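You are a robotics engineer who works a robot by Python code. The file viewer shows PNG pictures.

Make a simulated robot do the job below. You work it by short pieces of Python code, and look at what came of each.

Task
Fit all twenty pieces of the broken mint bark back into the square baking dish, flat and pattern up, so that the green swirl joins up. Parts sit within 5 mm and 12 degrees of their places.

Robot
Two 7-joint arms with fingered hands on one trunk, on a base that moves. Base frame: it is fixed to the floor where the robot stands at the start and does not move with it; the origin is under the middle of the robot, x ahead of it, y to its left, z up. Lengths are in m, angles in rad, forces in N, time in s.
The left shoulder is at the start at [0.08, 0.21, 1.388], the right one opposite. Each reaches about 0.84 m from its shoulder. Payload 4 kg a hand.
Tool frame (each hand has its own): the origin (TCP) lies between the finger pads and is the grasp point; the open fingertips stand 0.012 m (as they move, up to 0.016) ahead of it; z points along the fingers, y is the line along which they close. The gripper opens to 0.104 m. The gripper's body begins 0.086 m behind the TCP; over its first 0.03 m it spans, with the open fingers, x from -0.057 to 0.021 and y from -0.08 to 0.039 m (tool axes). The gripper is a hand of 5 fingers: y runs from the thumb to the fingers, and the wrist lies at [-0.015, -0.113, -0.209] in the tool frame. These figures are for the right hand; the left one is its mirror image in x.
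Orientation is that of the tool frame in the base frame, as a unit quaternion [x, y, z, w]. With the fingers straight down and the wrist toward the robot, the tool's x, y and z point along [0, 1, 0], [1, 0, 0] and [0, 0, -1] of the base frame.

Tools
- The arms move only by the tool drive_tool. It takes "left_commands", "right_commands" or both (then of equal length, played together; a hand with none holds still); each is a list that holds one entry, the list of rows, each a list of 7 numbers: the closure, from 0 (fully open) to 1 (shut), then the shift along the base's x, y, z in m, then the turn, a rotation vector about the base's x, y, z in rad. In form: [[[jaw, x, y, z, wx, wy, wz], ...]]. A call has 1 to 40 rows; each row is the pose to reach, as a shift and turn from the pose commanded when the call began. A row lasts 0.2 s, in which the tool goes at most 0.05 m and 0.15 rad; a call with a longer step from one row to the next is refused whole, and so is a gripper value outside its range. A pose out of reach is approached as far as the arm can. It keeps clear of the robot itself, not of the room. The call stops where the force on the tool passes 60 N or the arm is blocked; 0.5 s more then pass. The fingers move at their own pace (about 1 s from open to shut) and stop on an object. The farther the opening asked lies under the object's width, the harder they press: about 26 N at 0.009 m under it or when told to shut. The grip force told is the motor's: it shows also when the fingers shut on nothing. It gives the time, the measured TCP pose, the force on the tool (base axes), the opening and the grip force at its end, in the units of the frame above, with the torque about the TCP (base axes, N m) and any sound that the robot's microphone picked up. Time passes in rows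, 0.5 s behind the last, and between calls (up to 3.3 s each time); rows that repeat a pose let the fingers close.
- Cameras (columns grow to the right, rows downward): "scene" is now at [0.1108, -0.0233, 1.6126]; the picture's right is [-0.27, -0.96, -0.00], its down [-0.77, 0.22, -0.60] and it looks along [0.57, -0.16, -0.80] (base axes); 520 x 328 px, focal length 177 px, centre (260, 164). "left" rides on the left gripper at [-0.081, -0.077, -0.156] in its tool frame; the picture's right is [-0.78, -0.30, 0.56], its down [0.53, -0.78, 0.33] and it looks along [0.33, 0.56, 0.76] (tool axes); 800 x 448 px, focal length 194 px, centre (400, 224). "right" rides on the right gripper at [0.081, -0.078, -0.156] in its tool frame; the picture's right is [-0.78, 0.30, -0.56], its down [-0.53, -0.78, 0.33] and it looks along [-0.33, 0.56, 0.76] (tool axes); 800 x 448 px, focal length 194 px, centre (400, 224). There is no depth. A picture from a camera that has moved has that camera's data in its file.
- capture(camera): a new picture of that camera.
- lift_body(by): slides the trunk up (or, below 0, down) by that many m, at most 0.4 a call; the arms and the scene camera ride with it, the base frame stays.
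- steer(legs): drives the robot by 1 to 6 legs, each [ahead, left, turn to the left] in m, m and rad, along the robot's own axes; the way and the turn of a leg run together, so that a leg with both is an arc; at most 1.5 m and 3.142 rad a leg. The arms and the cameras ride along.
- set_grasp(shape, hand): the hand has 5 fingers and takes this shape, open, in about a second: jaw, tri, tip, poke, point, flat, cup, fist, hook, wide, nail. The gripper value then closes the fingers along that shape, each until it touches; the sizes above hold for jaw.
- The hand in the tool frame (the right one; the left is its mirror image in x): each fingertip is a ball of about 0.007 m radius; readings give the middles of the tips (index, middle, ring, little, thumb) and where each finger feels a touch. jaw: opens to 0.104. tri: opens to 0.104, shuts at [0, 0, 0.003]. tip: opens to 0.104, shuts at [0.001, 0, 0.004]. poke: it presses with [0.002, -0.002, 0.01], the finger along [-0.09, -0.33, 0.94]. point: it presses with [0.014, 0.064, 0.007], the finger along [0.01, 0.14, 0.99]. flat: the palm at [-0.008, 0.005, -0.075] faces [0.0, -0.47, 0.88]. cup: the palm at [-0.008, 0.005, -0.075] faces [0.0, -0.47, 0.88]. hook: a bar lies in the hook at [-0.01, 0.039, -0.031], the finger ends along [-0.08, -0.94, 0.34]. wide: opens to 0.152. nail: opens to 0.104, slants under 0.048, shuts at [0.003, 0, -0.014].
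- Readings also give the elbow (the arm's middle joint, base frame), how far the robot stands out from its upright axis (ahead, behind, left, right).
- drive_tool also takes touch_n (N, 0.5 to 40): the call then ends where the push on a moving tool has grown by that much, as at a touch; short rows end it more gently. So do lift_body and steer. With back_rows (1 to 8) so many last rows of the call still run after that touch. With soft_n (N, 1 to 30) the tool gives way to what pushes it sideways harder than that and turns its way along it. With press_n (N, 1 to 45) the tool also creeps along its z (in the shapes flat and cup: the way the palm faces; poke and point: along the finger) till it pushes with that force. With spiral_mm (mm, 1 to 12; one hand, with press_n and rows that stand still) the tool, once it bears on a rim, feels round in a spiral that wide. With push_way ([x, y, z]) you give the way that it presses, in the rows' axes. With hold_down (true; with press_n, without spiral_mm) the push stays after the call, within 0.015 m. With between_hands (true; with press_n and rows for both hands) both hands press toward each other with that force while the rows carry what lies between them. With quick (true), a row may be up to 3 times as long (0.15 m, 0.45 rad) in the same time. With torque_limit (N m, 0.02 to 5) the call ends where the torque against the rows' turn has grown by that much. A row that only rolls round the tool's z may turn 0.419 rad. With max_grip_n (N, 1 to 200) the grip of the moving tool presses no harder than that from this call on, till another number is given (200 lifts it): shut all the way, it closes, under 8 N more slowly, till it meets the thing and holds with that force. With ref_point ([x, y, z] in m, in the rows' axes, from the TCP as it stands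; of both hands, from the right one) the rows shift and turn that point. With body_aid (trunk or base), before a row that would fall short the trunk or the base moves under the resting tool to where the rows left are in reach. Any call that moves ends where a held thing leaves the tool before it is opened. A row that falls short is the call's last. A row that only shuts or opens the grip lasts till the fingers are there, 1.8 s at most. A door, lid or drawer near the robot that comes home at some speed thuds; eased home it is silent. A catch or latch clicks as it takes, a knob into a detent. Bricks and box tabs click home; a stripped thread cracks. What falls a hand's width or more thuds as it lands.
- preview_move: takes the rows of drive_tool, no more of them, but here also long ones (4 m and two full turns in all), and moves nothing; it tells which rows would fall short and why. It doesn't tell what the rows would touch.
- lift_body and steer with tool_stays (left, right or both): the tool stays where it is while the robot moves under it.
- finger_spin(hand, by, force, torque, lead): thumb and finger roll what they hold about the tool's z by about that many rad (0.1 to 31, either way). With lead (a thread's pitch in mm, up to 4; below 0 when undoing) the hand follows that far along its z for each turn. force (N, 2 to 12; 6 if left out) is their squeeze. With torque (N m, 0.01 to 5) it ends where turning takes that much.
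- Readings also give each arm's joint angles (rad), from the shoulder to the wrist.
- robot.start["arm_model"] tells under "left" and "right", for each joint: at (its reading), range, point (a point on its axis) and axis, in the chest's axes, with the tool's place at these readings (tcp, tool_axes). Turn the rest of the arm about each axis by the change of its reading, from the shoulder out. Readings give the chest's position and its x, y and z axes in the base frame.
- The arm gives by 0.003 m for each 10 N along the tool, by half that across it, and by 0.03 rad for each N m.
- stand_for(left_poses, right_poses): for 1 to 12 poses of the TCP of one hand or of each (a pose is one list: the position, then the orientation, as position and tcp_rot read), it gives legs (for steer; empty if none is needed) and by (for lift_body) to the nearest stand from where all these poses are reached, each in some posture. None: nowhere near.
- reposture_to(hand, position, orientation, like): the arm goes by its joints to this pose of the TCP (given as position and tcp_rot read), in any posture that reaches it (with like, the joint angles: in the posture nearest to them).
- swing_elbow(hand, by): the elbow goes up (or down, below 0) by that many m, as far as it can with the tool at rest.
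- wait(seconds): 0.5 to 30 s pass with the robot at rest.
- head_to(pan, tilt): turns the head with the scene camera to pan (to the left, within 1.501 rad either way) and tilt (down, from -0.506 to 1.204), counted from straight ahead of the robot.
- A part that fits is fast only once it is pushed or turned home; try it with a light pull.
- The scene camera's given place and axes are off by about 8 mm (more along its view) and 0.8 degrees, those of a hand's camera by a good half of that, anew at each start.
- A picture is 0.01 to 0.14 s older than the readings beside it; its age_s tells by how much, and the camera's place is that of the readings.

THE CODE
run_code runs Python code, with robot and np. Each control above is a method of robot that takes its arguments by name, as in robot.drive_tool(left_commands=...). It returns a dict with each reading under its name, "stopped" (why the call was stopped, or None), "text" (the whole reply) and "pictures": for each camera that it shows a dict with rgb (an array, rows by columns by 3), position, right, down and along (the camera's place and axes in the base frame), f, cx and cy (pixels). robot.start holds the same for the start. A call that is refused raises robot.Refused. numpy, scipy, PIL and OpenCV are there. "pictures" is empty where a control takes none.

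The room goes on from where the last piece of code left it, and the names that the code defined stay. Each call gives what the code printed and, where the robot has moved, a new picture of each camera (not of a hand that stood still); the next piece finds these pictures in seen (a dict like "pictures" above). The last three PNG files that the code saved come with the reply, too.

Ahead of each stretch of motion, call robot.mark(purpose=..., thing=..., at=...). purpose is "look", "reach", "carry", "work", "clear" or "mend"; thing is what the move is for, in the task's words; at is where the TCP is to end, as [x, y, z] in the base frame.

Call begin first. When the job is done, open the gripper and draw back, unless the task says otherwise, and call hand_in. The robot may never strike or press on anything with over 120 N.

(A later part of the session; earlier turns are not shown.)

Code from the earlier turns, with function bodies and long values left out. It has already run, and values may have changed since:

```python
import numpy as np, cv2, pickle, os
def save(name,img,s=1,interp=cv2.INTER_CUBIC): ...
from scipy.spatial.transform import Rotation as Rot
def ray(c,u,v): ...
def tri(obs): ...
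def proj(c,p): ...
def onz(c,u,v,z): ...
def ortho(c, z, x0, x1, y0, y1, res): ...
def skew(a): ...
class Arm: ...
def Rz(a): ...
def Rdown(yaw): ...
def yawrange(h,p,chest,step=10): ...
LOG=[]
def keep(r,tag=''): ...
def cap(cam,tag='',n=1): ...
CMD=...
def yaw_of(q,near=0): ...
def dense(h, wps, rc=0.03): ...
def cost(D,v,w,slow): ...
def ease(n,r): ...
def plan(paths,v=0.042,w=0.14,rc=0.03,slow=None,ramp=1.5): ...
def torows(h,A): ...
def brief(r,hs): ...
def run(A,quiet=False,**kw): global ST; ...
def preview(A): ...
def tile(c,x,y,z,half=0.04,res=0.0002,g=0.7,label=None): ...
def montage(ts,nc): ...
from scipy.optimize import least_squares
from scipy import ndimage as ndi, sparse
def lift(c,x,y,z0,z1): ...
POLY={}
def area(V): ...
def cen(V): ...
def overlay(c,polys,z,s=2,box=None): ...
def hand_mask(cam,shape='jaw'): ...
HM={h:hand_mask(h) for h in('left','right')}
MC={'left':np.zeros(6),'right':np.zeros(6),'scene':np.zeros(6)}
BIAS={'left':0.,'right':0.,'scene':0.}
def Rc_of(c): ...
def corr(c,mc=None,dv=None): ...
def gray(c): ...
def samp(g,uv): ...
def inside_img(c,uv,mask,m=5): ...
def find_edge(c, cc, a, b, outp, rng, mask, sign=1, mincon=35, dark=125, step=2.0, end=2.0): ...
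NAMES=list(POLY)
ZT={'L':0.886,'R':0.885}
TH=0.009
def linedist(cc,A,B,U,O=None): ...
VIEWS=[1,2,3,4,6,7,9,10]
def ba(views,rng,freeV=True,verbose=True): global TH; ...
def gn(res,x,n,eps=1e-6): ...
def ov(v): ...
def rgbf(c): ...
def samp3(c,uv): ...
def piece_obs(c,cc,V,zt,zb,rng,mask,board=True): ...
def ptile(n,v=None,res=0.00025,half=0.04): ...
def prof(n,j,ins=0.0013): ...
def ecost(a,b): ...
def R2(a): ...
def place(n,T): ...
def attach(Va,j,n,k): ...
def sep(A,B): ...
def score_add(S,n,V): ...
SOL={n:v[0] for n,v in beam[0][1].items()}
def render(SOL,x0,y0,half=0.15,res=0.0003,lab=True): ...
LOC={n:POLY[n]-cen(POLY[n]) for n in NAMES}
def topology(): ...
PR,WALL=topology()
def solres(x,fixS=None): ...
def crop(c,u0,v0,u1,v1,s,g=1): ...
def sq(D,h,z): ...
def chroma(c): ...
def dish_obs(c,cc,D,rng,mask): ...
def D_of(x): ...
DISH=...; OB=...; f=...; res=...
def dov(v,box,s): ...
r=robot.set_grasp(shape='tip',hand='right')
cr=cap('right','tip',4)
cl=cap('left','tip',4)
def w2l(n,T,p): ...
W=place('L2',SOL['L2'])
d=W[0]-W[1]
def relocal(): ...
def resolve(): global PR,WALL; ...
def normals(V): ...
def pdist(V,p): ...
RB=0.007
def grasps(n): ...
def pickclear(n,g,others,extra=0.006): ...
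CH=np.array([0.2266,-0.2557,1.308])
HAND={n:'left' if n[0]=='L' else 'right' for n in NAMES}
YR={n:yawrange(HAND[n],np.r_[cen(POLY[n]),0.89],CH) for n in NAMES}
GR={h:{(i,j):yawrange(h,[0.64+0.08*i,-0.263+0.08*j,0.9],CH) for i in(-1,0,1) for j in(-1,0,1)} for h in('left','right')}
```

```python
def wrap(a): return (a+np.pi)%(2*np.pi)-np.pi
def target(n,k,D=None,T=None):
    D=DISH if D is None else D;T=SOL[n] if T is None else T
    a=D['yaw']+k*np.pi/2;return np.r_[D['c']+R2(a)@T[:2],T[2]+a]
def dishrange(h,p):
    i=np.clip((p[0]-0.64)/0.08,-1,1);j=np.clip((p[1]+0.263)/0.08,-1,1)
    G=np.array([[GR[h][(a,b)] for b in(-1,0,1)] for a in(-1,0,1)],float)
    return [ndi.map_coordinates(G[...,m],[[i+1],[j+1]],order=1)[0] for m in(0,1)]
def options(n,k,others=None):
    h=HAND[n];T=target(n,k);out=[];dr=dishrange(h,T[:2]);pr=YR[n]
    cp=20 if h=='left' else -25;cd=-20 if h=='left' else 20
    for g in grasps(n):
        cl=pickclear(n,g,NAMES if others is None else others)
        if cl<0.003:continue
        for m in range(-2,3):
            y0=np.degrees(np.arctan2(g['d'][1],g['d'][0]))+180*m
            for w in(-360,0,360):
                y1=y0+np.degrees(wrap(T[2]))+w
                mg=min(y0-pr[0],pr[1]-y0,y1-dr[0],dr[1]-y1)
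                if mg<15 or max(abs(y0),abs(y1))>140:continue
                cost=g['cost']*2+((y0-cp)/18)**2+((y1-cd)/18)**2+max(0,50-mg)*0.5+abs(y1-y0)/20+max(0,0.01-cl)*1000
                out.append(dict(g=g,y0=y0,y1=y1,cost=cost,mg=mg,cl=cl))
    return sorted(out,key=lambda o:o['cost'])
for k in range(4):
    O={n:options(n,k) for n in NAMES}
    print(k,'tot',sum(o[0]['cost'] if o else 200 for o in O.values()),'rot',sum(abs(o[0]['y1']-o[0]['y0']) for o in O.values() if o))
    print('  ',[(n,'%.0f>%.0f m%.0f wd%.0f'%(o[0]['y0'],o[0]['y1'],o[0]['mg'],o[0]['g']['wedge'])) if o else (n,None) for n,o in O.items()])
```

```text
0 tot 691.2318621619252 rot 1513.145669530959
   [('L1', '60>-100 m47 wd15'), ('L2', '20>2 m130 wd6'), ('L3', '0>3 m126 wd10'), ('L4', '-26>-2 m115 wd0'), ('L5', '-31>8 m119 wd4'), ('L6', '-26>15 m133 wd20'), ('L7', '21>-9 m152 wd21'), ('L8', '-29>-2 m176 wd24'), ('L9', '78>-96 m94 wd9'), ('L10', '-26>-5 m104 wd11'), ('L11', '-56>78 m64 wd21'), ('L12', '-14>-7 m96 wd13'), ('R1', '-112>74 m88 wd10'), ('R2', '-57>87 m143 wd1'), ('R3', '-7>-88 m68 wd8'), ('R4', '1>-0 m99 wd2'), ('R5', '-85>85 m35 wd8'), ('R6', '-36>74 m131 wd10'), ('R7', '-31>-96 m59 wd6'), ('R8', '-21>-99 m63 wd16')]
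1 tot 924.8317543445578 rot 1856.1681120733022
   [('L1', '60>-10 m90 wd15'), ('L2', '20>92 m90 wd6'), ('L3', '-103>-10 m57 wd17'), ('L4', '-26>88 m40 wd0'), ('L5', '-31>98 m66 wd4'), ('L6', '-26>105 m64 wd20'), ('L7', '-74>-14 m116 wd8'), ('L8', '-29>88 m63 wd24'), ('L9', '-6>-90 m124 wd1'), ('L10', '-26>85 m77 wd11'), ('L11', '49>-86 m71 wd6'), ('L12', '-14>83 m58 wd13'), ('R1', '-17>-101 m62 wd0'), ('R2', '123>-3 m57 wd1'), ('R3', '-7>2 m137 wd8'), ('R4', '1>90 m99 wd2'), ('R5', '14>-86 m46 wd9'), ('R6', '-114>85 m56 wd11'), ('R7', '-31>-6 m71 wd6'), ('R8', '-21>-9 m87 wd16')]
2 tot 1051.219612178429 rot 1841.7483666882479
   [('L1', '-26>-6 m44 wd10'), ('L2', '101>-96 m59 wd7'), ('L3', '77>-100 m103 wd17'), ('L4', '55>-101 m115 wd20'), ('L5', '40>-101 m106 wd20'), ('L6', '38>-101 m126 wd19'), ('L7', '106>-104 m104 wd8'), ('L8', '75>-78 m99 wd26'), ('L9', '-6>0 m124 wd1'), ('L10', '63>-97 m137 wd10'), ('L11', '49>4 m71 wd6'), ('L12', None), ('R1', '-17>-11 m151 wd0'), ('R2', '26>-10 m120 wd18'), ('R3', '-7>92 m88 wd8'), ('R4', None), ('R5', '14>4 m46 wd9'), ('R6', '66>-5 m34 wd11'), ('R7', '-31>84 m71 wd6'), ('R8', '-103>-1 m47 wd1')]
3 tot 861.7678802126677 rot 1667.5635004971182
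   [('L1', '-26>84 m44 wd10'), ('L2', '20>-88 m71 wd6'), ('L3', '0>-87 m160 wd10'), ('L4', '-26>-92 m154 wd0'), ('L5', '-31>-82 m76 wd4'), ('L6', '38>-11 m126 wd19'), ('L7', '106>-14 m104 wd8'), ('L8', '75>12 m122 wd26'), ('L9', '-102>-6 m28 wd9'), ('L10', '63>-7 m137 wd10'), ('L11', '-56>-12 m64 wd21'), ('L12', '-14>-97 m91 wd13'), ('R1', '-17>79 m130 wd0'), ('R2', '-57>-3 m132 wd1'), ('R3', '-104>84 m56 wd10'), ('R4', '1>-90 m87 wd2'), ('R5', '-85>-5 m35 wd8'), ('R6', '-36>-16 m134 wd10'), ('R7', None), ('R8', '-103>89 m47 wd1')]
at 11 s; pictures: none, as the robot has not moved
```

```python
K=0
ONB=list(NAMES)   # still on the boards
def jaw_for(op): return float(np.clip(1-op/0.104,0,1))
def choose(n,idx=0):
    o=options(n,K,ONB)[idx];g=o['g'];print(n,'edges',g['e'],'wedge %.0f w %.1f yaw %.0f>%.0f clear %.0f'%(g['wedge'],g['w']*1e3,o['y0'],o['y1'],o['cl']*1e3))
    return dict(n=n,h=HAND[n],g=g,y0=np.radians(o['y0']),y1=np.radians(o['y1']),xy=cen(POLY[n])+g['mid'],jaw=jaw_for(g['w']+0.013))
ZH=0.915
J={'left':choose('L12'),'right':choose('R8')}
# the command pose reads about 2.4 mm short in x on both hands: fold that into the estimate
CMD['left']['p']+=[-0.0022,0.001,0.0];CMD['right']['p']+=[-0.002,0.0015,-0.001]
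def hover_wp(j): return [*j['xy'],ZH,j['y0'],j['jaw']]
jl,jr=J['left'],J['right']
A=plan({'left':[[jl['xy'][0]+0.005,jl['xy'][1]+0.02,0.945,jl['y0'],jl['jaw']],hover_wp(jl)],'right':[hover_wp(jr)]},rc=0.04,slow=(0.915,0.02))
print(len(A['left']),preview(A)['text'][:60])
robot.mark(purpose='reach',thing='corner piece of mint bark (L12)',at=[*map(float,jl['xy']),ZH])
r=run(A)
print(r['left_fingertips'],r['right_fingertips'])
cl=cap('left','hov L12',4);cr=cap('right','hov R8',4)
def ovb(c,s=4,box=None):
    im=overlay(corr(c),[np.c_[POLY[n],np.full(len(POLY[n]),ZT[n[0]])] for n in ONB],0,s)
    if box is None: box=(200,150,520,400) if c['cam']=='right' else (280,150,600,400)
    return im[box[1]*s:box[3]*s,box[0]*s:box[2]*s]
save('a.png',ovb(cl));save('b.png',ovb(cr))
```

```text
L12 edges (0, 2) wedge 13 w 47.0 yaw -14>-7 clear 28
R8 edges (0, 3) wedge 16 w 44.6 yaw -21>-99 clear 5
10 every row is in reach
left fingertips at the last pose, as n
L t 14.7 p [ 0.5526 -0.0362  0.9148] err mm [ 0.6  0.8 -0.2] yaw -13.4 (cmd -13.5) tilt [-0.2  0.4] F [0.7, -0.1, 0.1] open 0.0583 grip 0.0 elb z 1.0696 stop: None
R t 14.7 p [ 0.709  -0.7606  0.9157] err mm [-1.4 -0.2  0.7] yaw -20.8 (cmd -20.6) tilt [0.1 0.1] F [-0.4, 0.3, -0.2] open 0.0574 grip 0.0 elb z 1.0287 stop: None
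    ["left joints allow a turn about the tool's z of: [4.363, -0.873]", "right joints allow a turn about the tool's z of: [2.443, -1.745]"]
[[0.0007, 0.0384, 0.0037], [0.0095, -0.0042, -0.0476], [0.0254, -0.0062, -0.0545], [0.0361, -0.0081, -0.0618], [0.0003, -0.0383, 0.0032]] [[-0.0002, 0.0349, 0.004], [-0.0083, -0.0033, -0.0472], [-0.0244, -0.0074, -0.0553], [-0.0363, -0.0081, -0.0617], [0.0012, -0.0373, 0.003]]
at 15 s; pictures: scene, right, left, a.png, b.png
```

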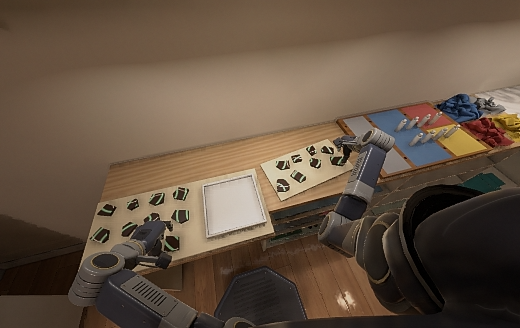

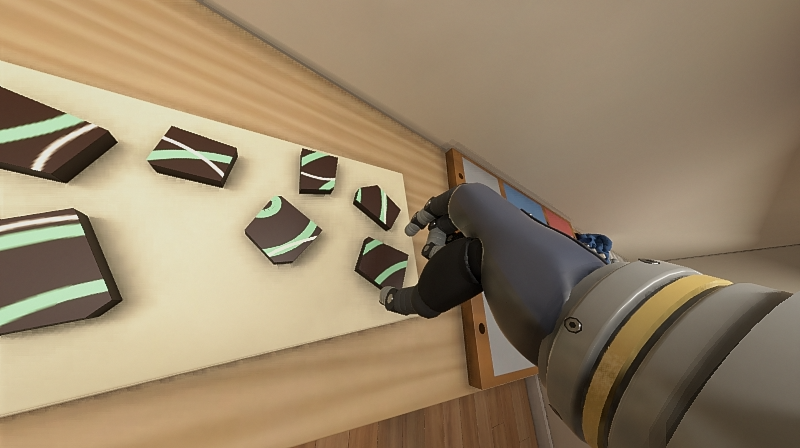

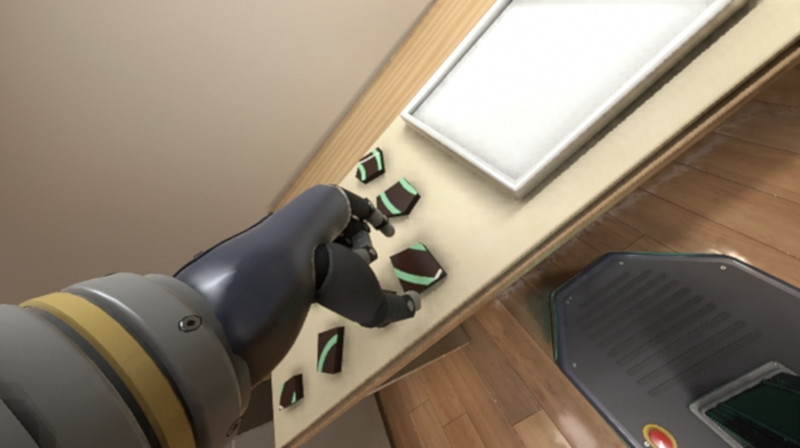

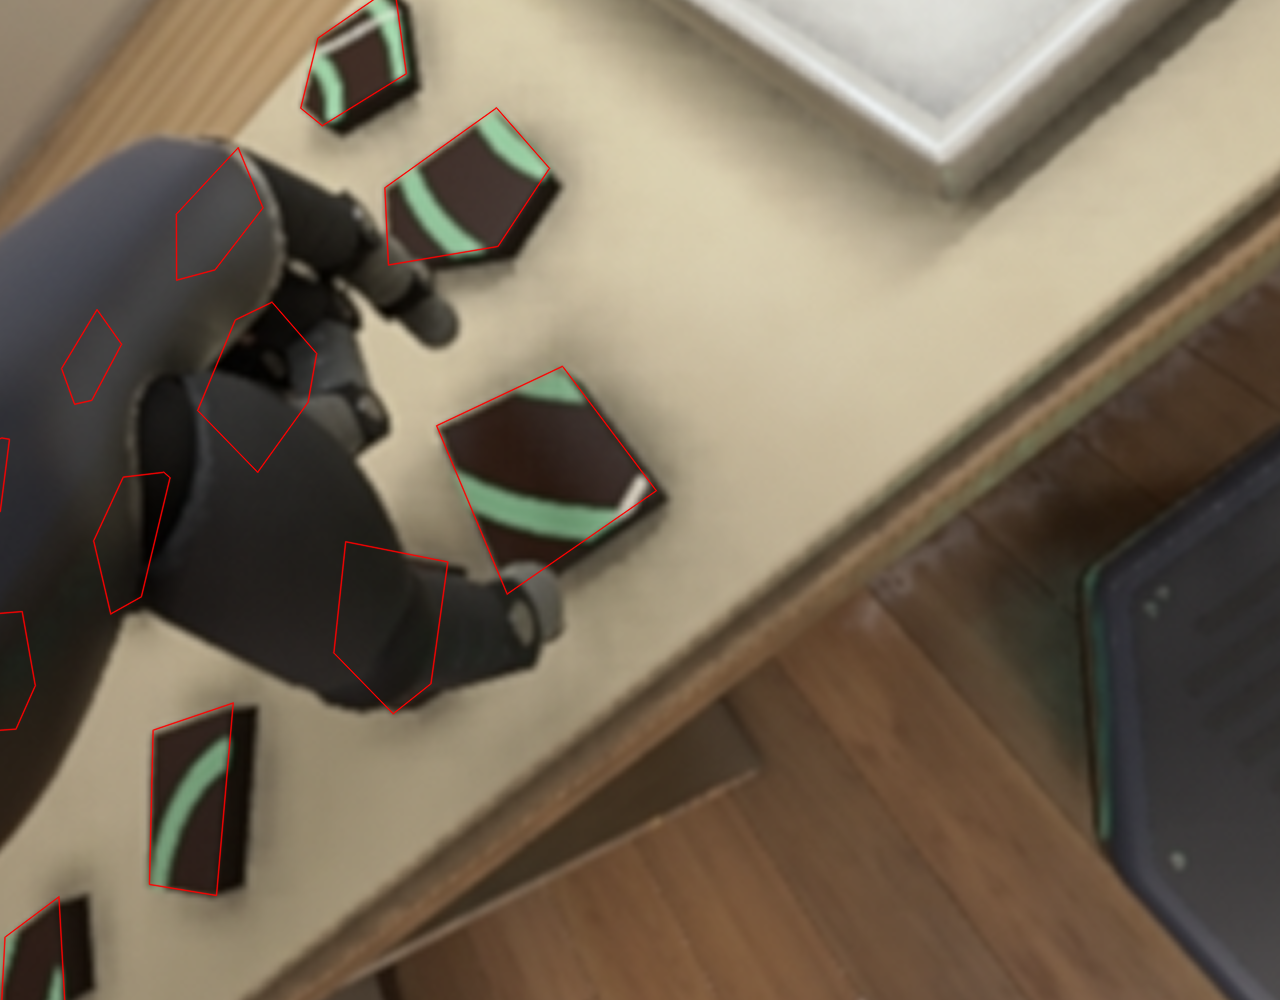

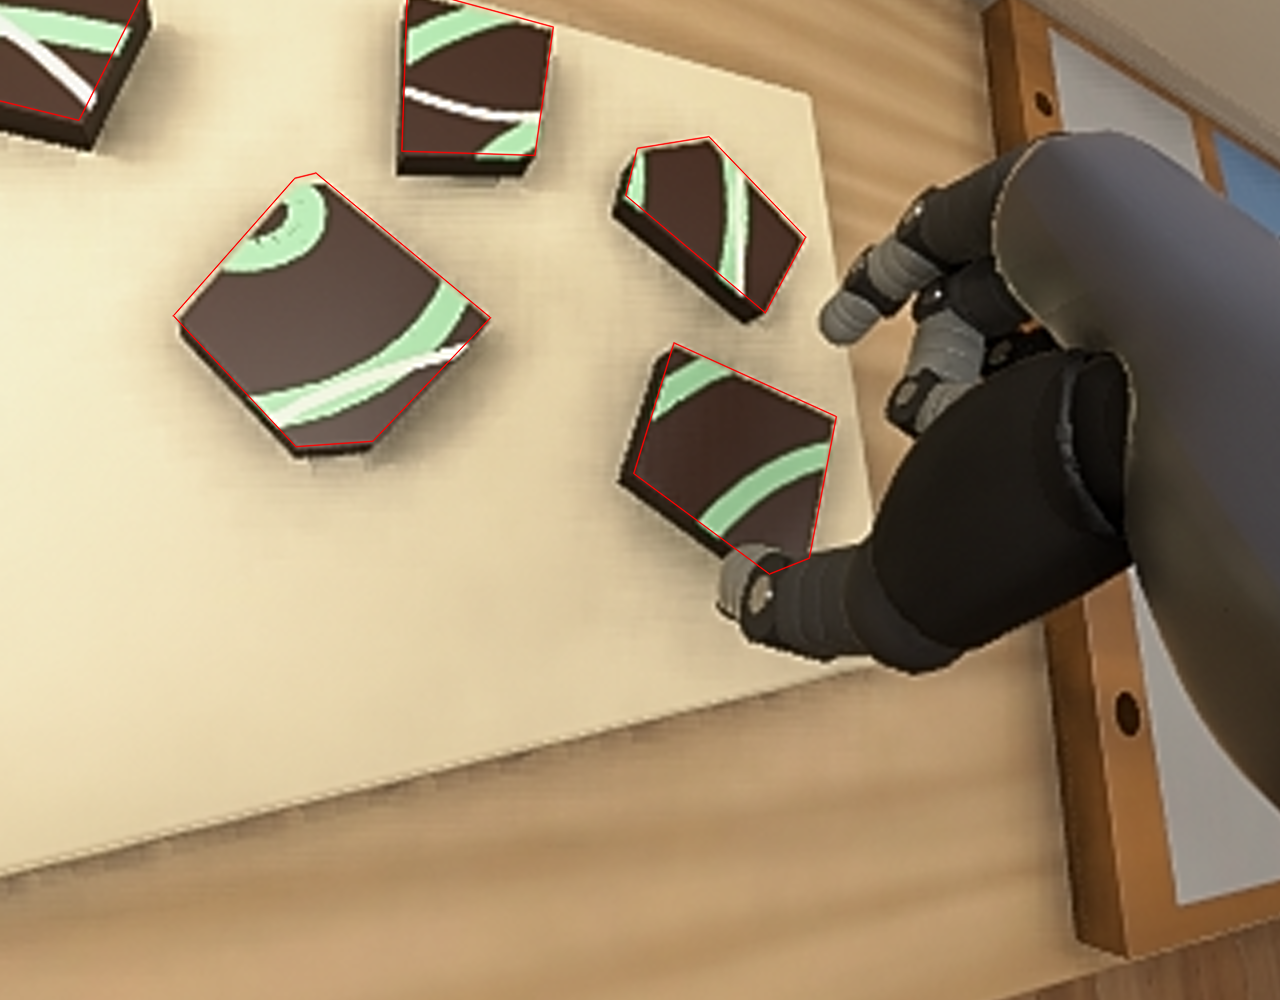

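```python
MNT={'right':np.array([0.081,-0.0775,-0.156]),'left':np.array([-0.081,-0.0775,-0.156])}
_R=np.array([[-0.7765,0.2965,-0.556],[-0.5345,-0.777,0.3325],[-0.3335,0.5555,0.7615]]).T
RM={'right':Rot.from_matrix(_R).as_matrix()}
_L=np.array([[-0.7765,-0.2965,0.556],[0.5345,-0.777,0.3325],[0.3335,0.5555,0.7615]]).T
RM['left']=Rot.from_matrix(_L).as_matrix()
def tool_of(c,dv=None):
    h=c['cam'];dv=c.get('dv',np.zeros(6)) if dv is None else dv
    R=Rot.from_rotvec(dv[3:]).as_matrix()@Rc_of(c)@RM[h].T
    return c['position']+dv[:3]-R@MNT[h],R
def tipmask(c):
    h=c['cam'];p,R=tool_of(c);tips=np.array(c[h+'_tips']);uv=proj(corr(c),p+tips@R.T)
    if h=='left':uv[:,0]=800-uv[:,0]
    m=np.zeros((448,800),np.uint8);an=np.linspace(0,2*np.pi,16)
    circ=lambda q,r:q+r*np.c_[np.cos(an),np.sin(an)]
    def hull(*a): cv2.fillConvexPoly(m,cv2.convexHull(np.vstack(a).round().astype(np.int32)),1)
    hull(circ(uv[4],12),[(392,316),(405,320),(432,322),(420,uv[4][1]-9)])
    hull([(416,283),(422,264),(440,247),(470,235),(485,295),(440,322),(420,322)])
    hull(circ(uv[0],8.5),circ((uv[0]+[440,205])/2+[-3,-2],10),[(430,195),(460,181),(465,220)])
    hull([(425,222),(419,252),(430,262),(470,240),(460,200)])
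    cv2.fillPoly(m,[np.array([(448,200),(462,178),(490,180),(525,203),(575,228),(615,256),(680,258),(800,290),(800,448),(575,448),(535,375),(500,335),(478,298),(460,240)])],1)
    if h=='left':m=m[:,::-1].copy()
    return cv2.dilate(m,np.ones((3,3),np.uint8))
for c in(cl,cr):c['mask']=tipmask(c)
VIEWS+=[cl['id'],cr['id']]
ba(VIEWS,2.5);ba(VIEWS,1.5)
for h in('left','right'):print(h,(MC[h][:3]*1e3).round(2),np.degrees(MC[h][3:]).round(2))
for c in(cl,cr):
    p,R=tool_of(c);print((c['dv'][:3]*1e3).round(2),p.round(4),CMD[c['cam']]['p'].round(4),np.degrees(Rot.from_matrix(R@Rdown(CMD[c['cam']]['yaw']).T).as_rotvec()).round(2))
def showmask(c,s=4):
    im=c['rgb'].copy();im[c['mask']>0,2]=160;return ovb(dict(c,rgb=im),s)
save('a.png',showmask(cl));save('b.png',showmask(cr))
relocal();resolve()
```

```text
rng 2.5 [(1, 274, 0.06), (2, 316, 0.09), (3, 138, 0.05), (4, 546, 0.07), (6, 406, 0.07), (7, 353, 0.05), (9, 361, 0.06), (10, 593, 0.05), (14, 182, 0.07), (15, 426, 0.19)] {'L': np.float64(0.8862635550831027), 'R': np.float64(0.8864188060932829)} 0.01137924293989045 {'left': np.float64(-0.3741449626370088), 'right': np.float64(-0.14557400270377505), 'scene': 0.0}
rng 1.5 [(1, 270, 0.06), (2, 317, 0.08), (3, 139, 0.06), (4, 544, 0.06), (6, 409, 0.06), (7, 352, 0.05), (9, 360, 0.06), (10, 589, 0.05), (14, 181, 0.06), (15, 469, 0.05)] {'L': np.float64(0.8861574798057597), 'R': np.float64(0.8862607870445824)} 0.01138308111516363 {'left': np.float64(-0.3864394300804863), 'right': np.float64(-0.15132142672367221), 'scene': 0.0}
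left [ 0.57 -1.64  3.45] [-0.13  0.47 -0.12]
right [-0.58  1.05 -1.49] [ 0.15 -0.14 -0.02]
[ 0.41 -0.28 -0.28] [ 0.5533 -0.037   0.9137] [ 0.552 -0.037  0.915] [0.43 0.11 0.15]
[0.12 0.51 1.04] [ 0.7098 -0.7604  0.9151] [ 0.7104 -0.7604  0.915 ] [-0.11 -0.08 -0.12]
39 19 [0.00135443 0.19960018] 0.08945541766085598 1.7348188524425185
at 15 s; pictures: a.png, b.png
```

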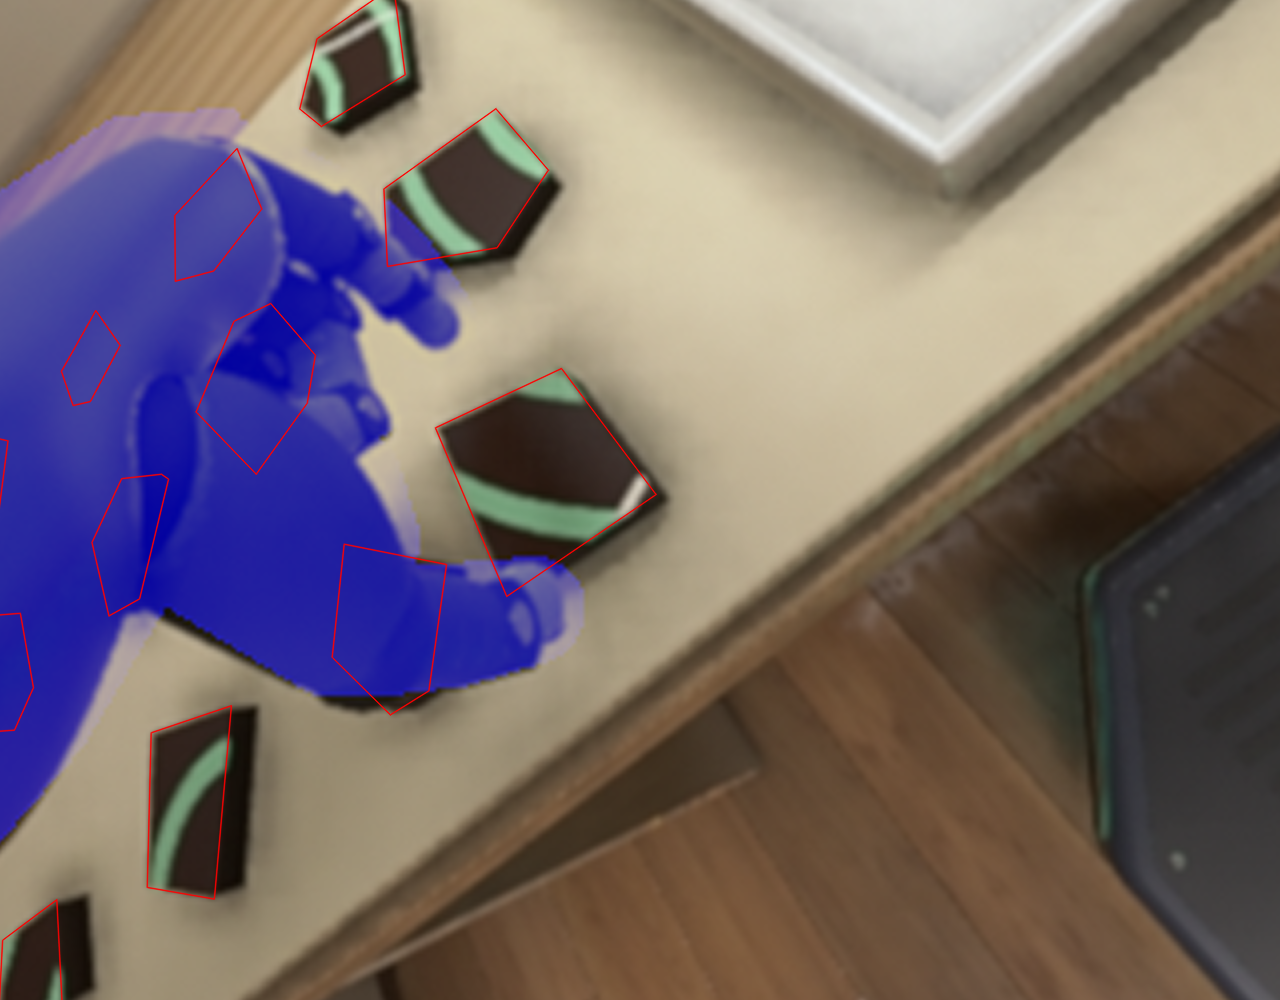

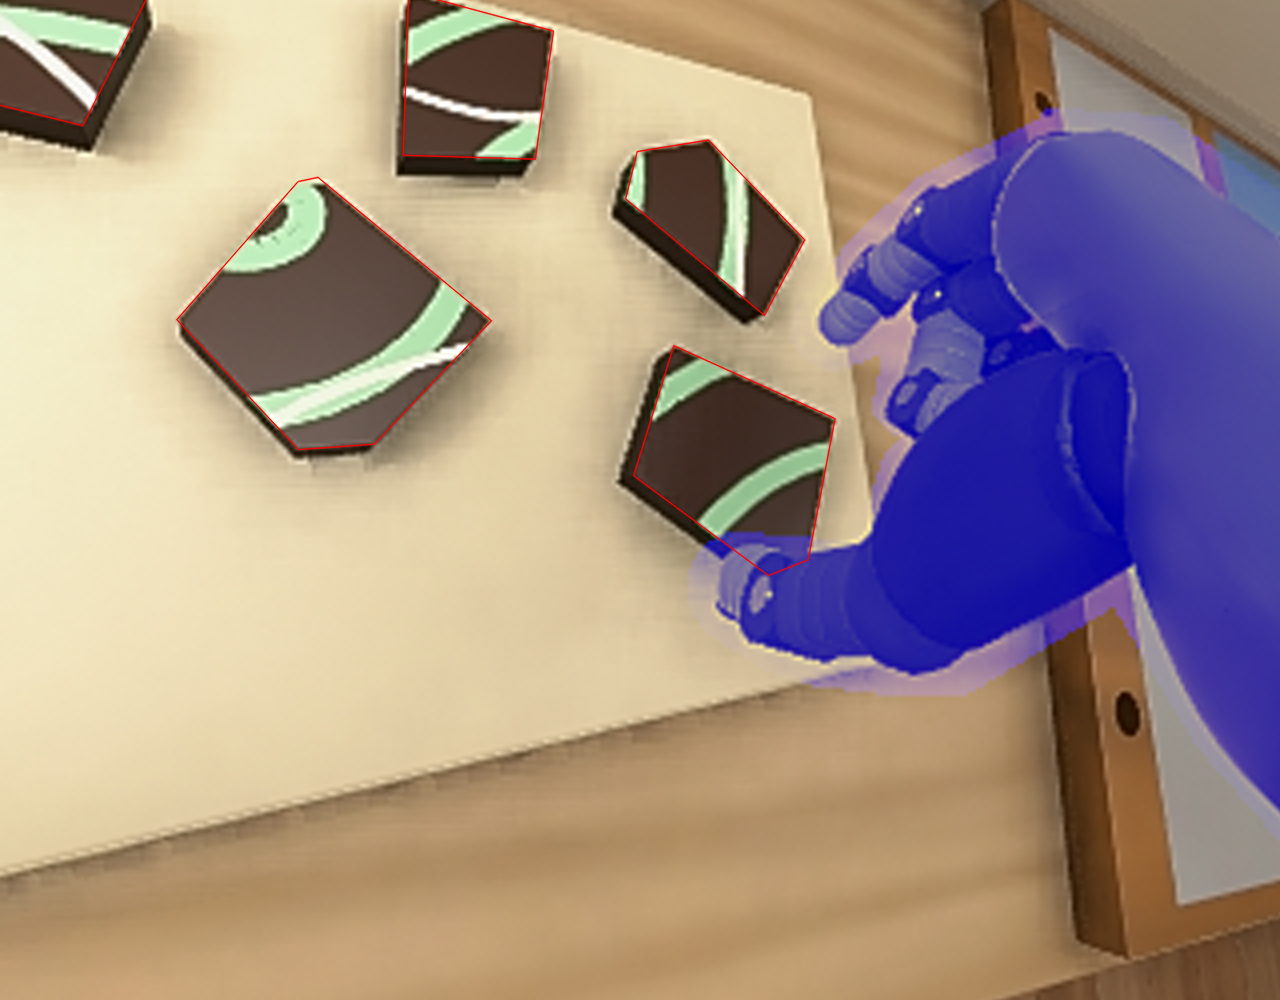

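```python
def rowsfrom(h,lst):
    return {h:np.array(lst,float)}
j=J['left'];h='left'
p,R=tool_of(cl);err=p-CMD[h]['p']
xy=cen(POLY['L12'])+j['g']['mid']-err[:2]
zs=list(np.linspace(0.915,0.891,6)[1:])+list(np.arange(0.890,0.8795,-0.001))
robot.mark(purpose='reach',thing='corner piece of mint bark (L12)',at=[*map(float,xy),0.886])
r=run({h:np.array([[*xy,z,j['y0'],j['jaw']] for z in zs])},touch_n=2.0)
print(r['text'])
c=cap('left','touch L12',4);c['mask']=tipmask(c)
def board_items(c):
    return [(POLY[n],ZT[n[0]],ZT[n[0]]-TH) for n in ONB]
def localize(c,items=None,rngs=(3,1.5),sp=0.001,sr=0.001):
    items=board_items(c) if items is None else items
    for rng in rngs:
        cc=corr(c);A_=[];B_=[];U_=[]
        for V,zt,zb in items:
            for jj,near,U in piece_obs(c,cc,V,zt,zb,rng,c['mask']):
                z=zb if near else zt;A_+=[np.r_[V[jj],z]]*len(U);B_+=[np.r_[V[(jj+1)%len(V)],z]]*len(U);U_.append(U)
        A_,B_,U_=np.array(A_),np.array(B_),np.vstack(U_)
        def res(x):
            d=(linedist(corr(c,dv=x),A_,B_,U_)-BIAS[c['cam']])/0.3
            return np.r_[np.sign(d)*np.sqrt(np.log1p(d*d)),x/np.array([sp]*3+[sr]*3)]
        c['dv']=gn(res,c.get('dv',np.zeros(6)),8)
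    d=linedist(corr(c),A_,B_,U_)-BIAS[c['cam']]
    return len(d),round(float(np.median(np.abs(d))),3)
print(localize(c),c['dv'].round(4),tool_of(c)[0])
save('a.png',ovb(c,6,(330,180,500,350)))
```

```text
L t 18.1 p [ 0.5521 -0.0366  0.8844] err mm [0. 0. 0.] yaw -13.5 (cmd -13.5) tilt [-0.   0.4] F [-0.8, -0.8, 0.2] open 0.0584 grip 0.0 elb z 1.0715 stop: stopped in row 14 (left hand): the force on the tool changed by as much as was asked; the commanded pose now lies on the row's line, as far along as the tool got
    ['left_touch: [[-0.0034, 0.04, 0.0115], -, -, -, -]', "left joints allow a turn about the tool's z of: [4.363, -0.873]", "stopped in row 14 (left hand): the force on the tool changed by as much as was asked; the commanded pose now lies on the row's line, as far along as the tool got"]
t: 18.1
left_position: [0.5521, -0.0366, 0.8844]
left_tcp_rot: [0.785, 0.619, 0.002, -0.003]
left_contact_force: [-0.8, -0.8, 0.2]
left_moment: [-0.02, -0.03, -0.01]
left_opening: 0.0584
left_grasp_force: 0.0
left_shape: tip
left_fingertips: [[0.0007, 0.0384, 0.0037], [0.0095, -0.0042, -0.0476], [0.0254, -0.0062, -0.0545], [0.0361, -0.0081, -0.0618], [0.0003, -0.0383, 0.0032]]
left_touch: [[-0.0034, 0.04, 0.0115], -, -, -, -]
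left_joint angles: [1.335, -0.609, -0.581, 2.11, 0.264, -1.288, -1.166]
left_elbow: [0.2505, -0.2257, 1.0715]
right_position: [0.71, -0.7596, 0.9163]
right_tcp_rot: [0.823, 0.568, 0.001, 0.0]
right_contact_force: [-0.3, -0.3, 0.5]
right_moment: [-0.04, 0.02, -0.01]
right_opening: 0.0574
right_grasp_force: 0.1
right_shape: tip
right_fingertips: [[-0.0002, 0.0349, 0.004], [-0.0083, -0.0033, -0.0472], [-0.0244, -0.0074, -0.0553], [-0.0363, -0.0081, -0.0617], [0.0012, -0.0373, 0.003]]
right_joint angles: [0.602, 0.452, 0.204, 1.391, 0.187, -1.246, -0.456]
right_elbow: [0.4, -0.527, 1.0297]
left joints allow a turn about the tool's z of: [4.363, -0.873]
trunk travel left (down, up): [-0.683, 0.157]
robot x, y, heading: [0.2245, -0.2573, 0.004]
stands out: [0.54, 0.27, 0.312, 0.573]
chest position: [0.2259, -0.2574, 1.3084]
chest axes: [[1.0, 0.0032, -0.0015], [-0.0032, 1.0, 0.0011], [0.0015, -0.0011, 1.0]]
head pan, tilt: [-0.276, 0.929]
stopped in row 14 (left hand): the force on the tool changed by as much as was asked; the commanded pose now lies on the row's line, as far along as the tool got
(152, 0.066) [ 0.0006 -0.0018 -0.0013 -0.0016 -0.0002  0.0019] [ 0.55229803 -0.0367071   0.88325769]
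at 18 s; pictures: scene, left, a.png
```

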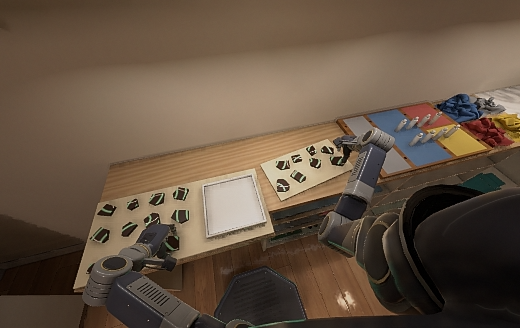

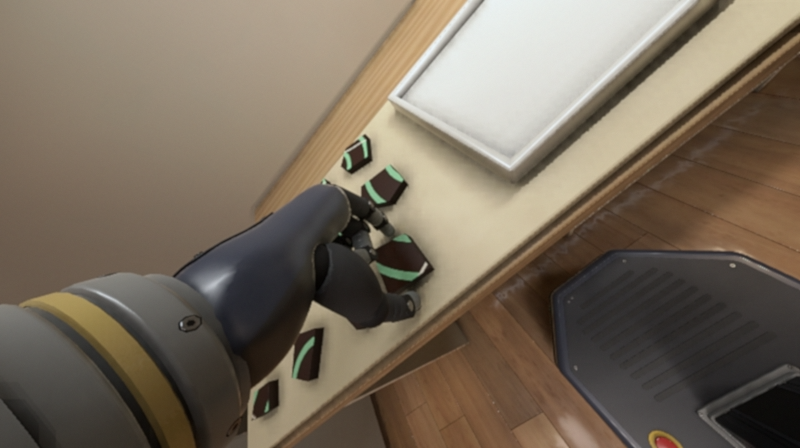

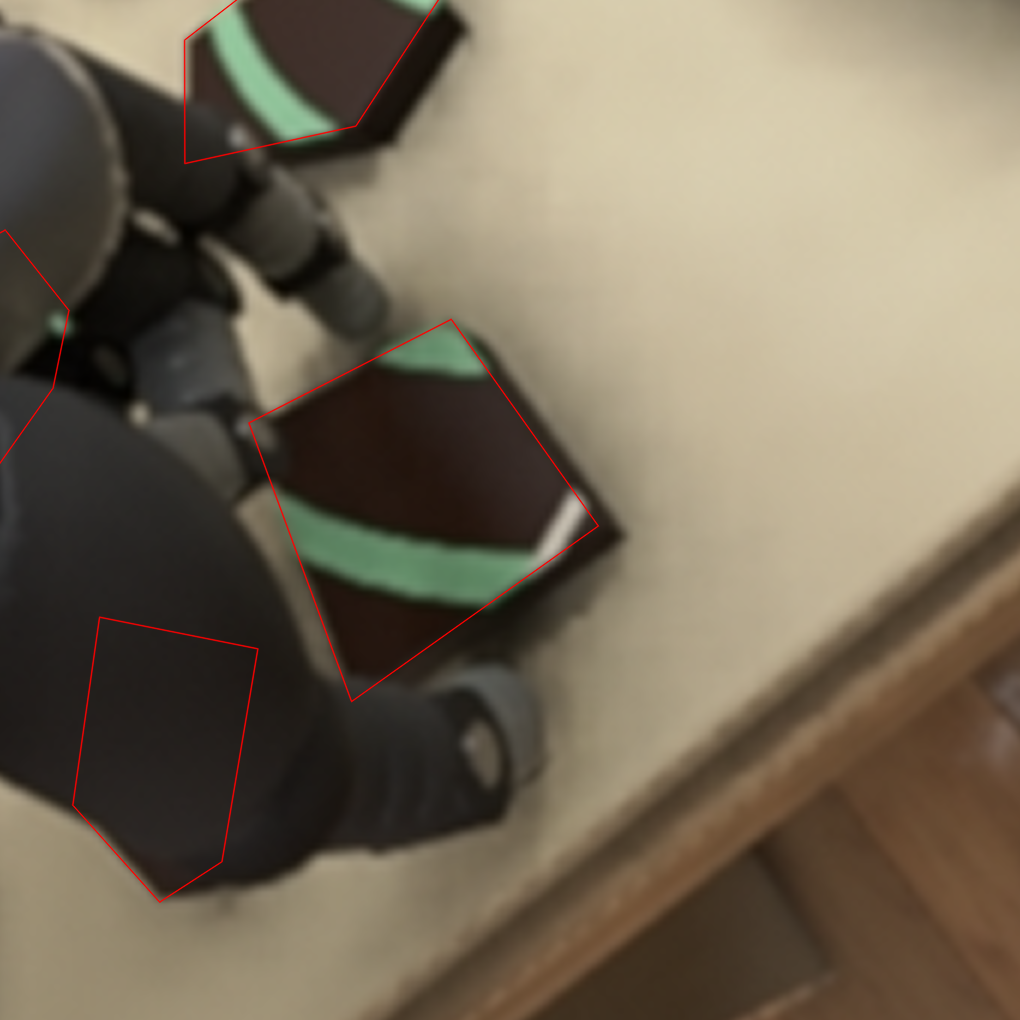

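```python
def sync(c):
    h=c['cam'];p,R=tool_of(c);a=np.arctan2(R[1,1],R[0,1]);a=CMD[h]['yaw']+wrap(a-CMD[h]['yaw'])
    e=p-CMD[h]['p'];print('   sync',h,(e*1e3).round(2),'yaw %.2f'%np.degrees(a-CMD[h]['yaw']),'tilt',np.degrees(R[:2,2]).round(2))
    CMD[h]['p']=p.copy();CMD[h]['yaw']=a
sync(c)
ZTOUCH={'left':tool_of(c)[0][2]-(ZT['L']-TH)}
print(ZTOUCH)
p=CMD[h]['p'];z=p[2]+0.005;yw=CMD[h]['yaw']
robot.mark(purpose='reach',thing='corner piece of mint bark (L12)',at=[float(p[0]),float(p[1]),float(z)])
r=run({h:np.array([[p[0],p[1],p[2]+0.0035,yw,j['jaw']],[p[0],p[1],z,yw,j['jaw']],[p[0],p[1],z,yw,1],[p[0],p[1],z,yw,1]])},max_grip_n=6)
print(r['left_fingertips'])
c=cap('left','grip L12',4);c['mask']=tipmask(c)
print(localize(c,[(POLY[n],ZT['L'],ZT['L']-TH) for n in ONB if n!='L12']),c['dv'].round(4),tool_of(c)[0])
save('a.png',ovb(c,6,(330,180,500,350)))
```

```text
sync left [ 0.2  -0.11 -1.14] yaw 0.07 tilt [-0.04  0.38]
{'left': np.float64(0.008483289039896813)}
L t 20.5 p [ 0.5525 -0.0373  0.8889] err mm [ 0.2 -0.6  0.6] yaw -13.4 (cmd -13.4) tilt [-0.1  0.3] F [0.5, -0.3, 1.3] open 0.0398 grip 6.0 elb z 1.0718 stop: None
    ['left_mean force: [0.27, 0.14, 1.08]', 'left_touch: [[-0.0006, 0.0233, 0.0053], -, -, -, [-0.0009, -0.0233, 0.0049]]', 'right_mean force: [0.26, 0.17, -0.09]', "left joints allow a turn about the tool's z of: [4.363, -0.873]"]
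[[-0.0004, 0.0271, 0.0038], [0.0091, -0.0046, -0.0552], [0.0253, -0.0064, -0.0621], [0.0363, -0.0071, -0.0675], [-0.0005, -0.029, 0.0025]]
(138, 0.057) [-0.0006 -0.0006 -0.0001 -0.0004  0.0002  0.0004] [ 0.55249597 -0.03674255  0.88864839]
at 20 s; pictures: scene, left, a.png
```

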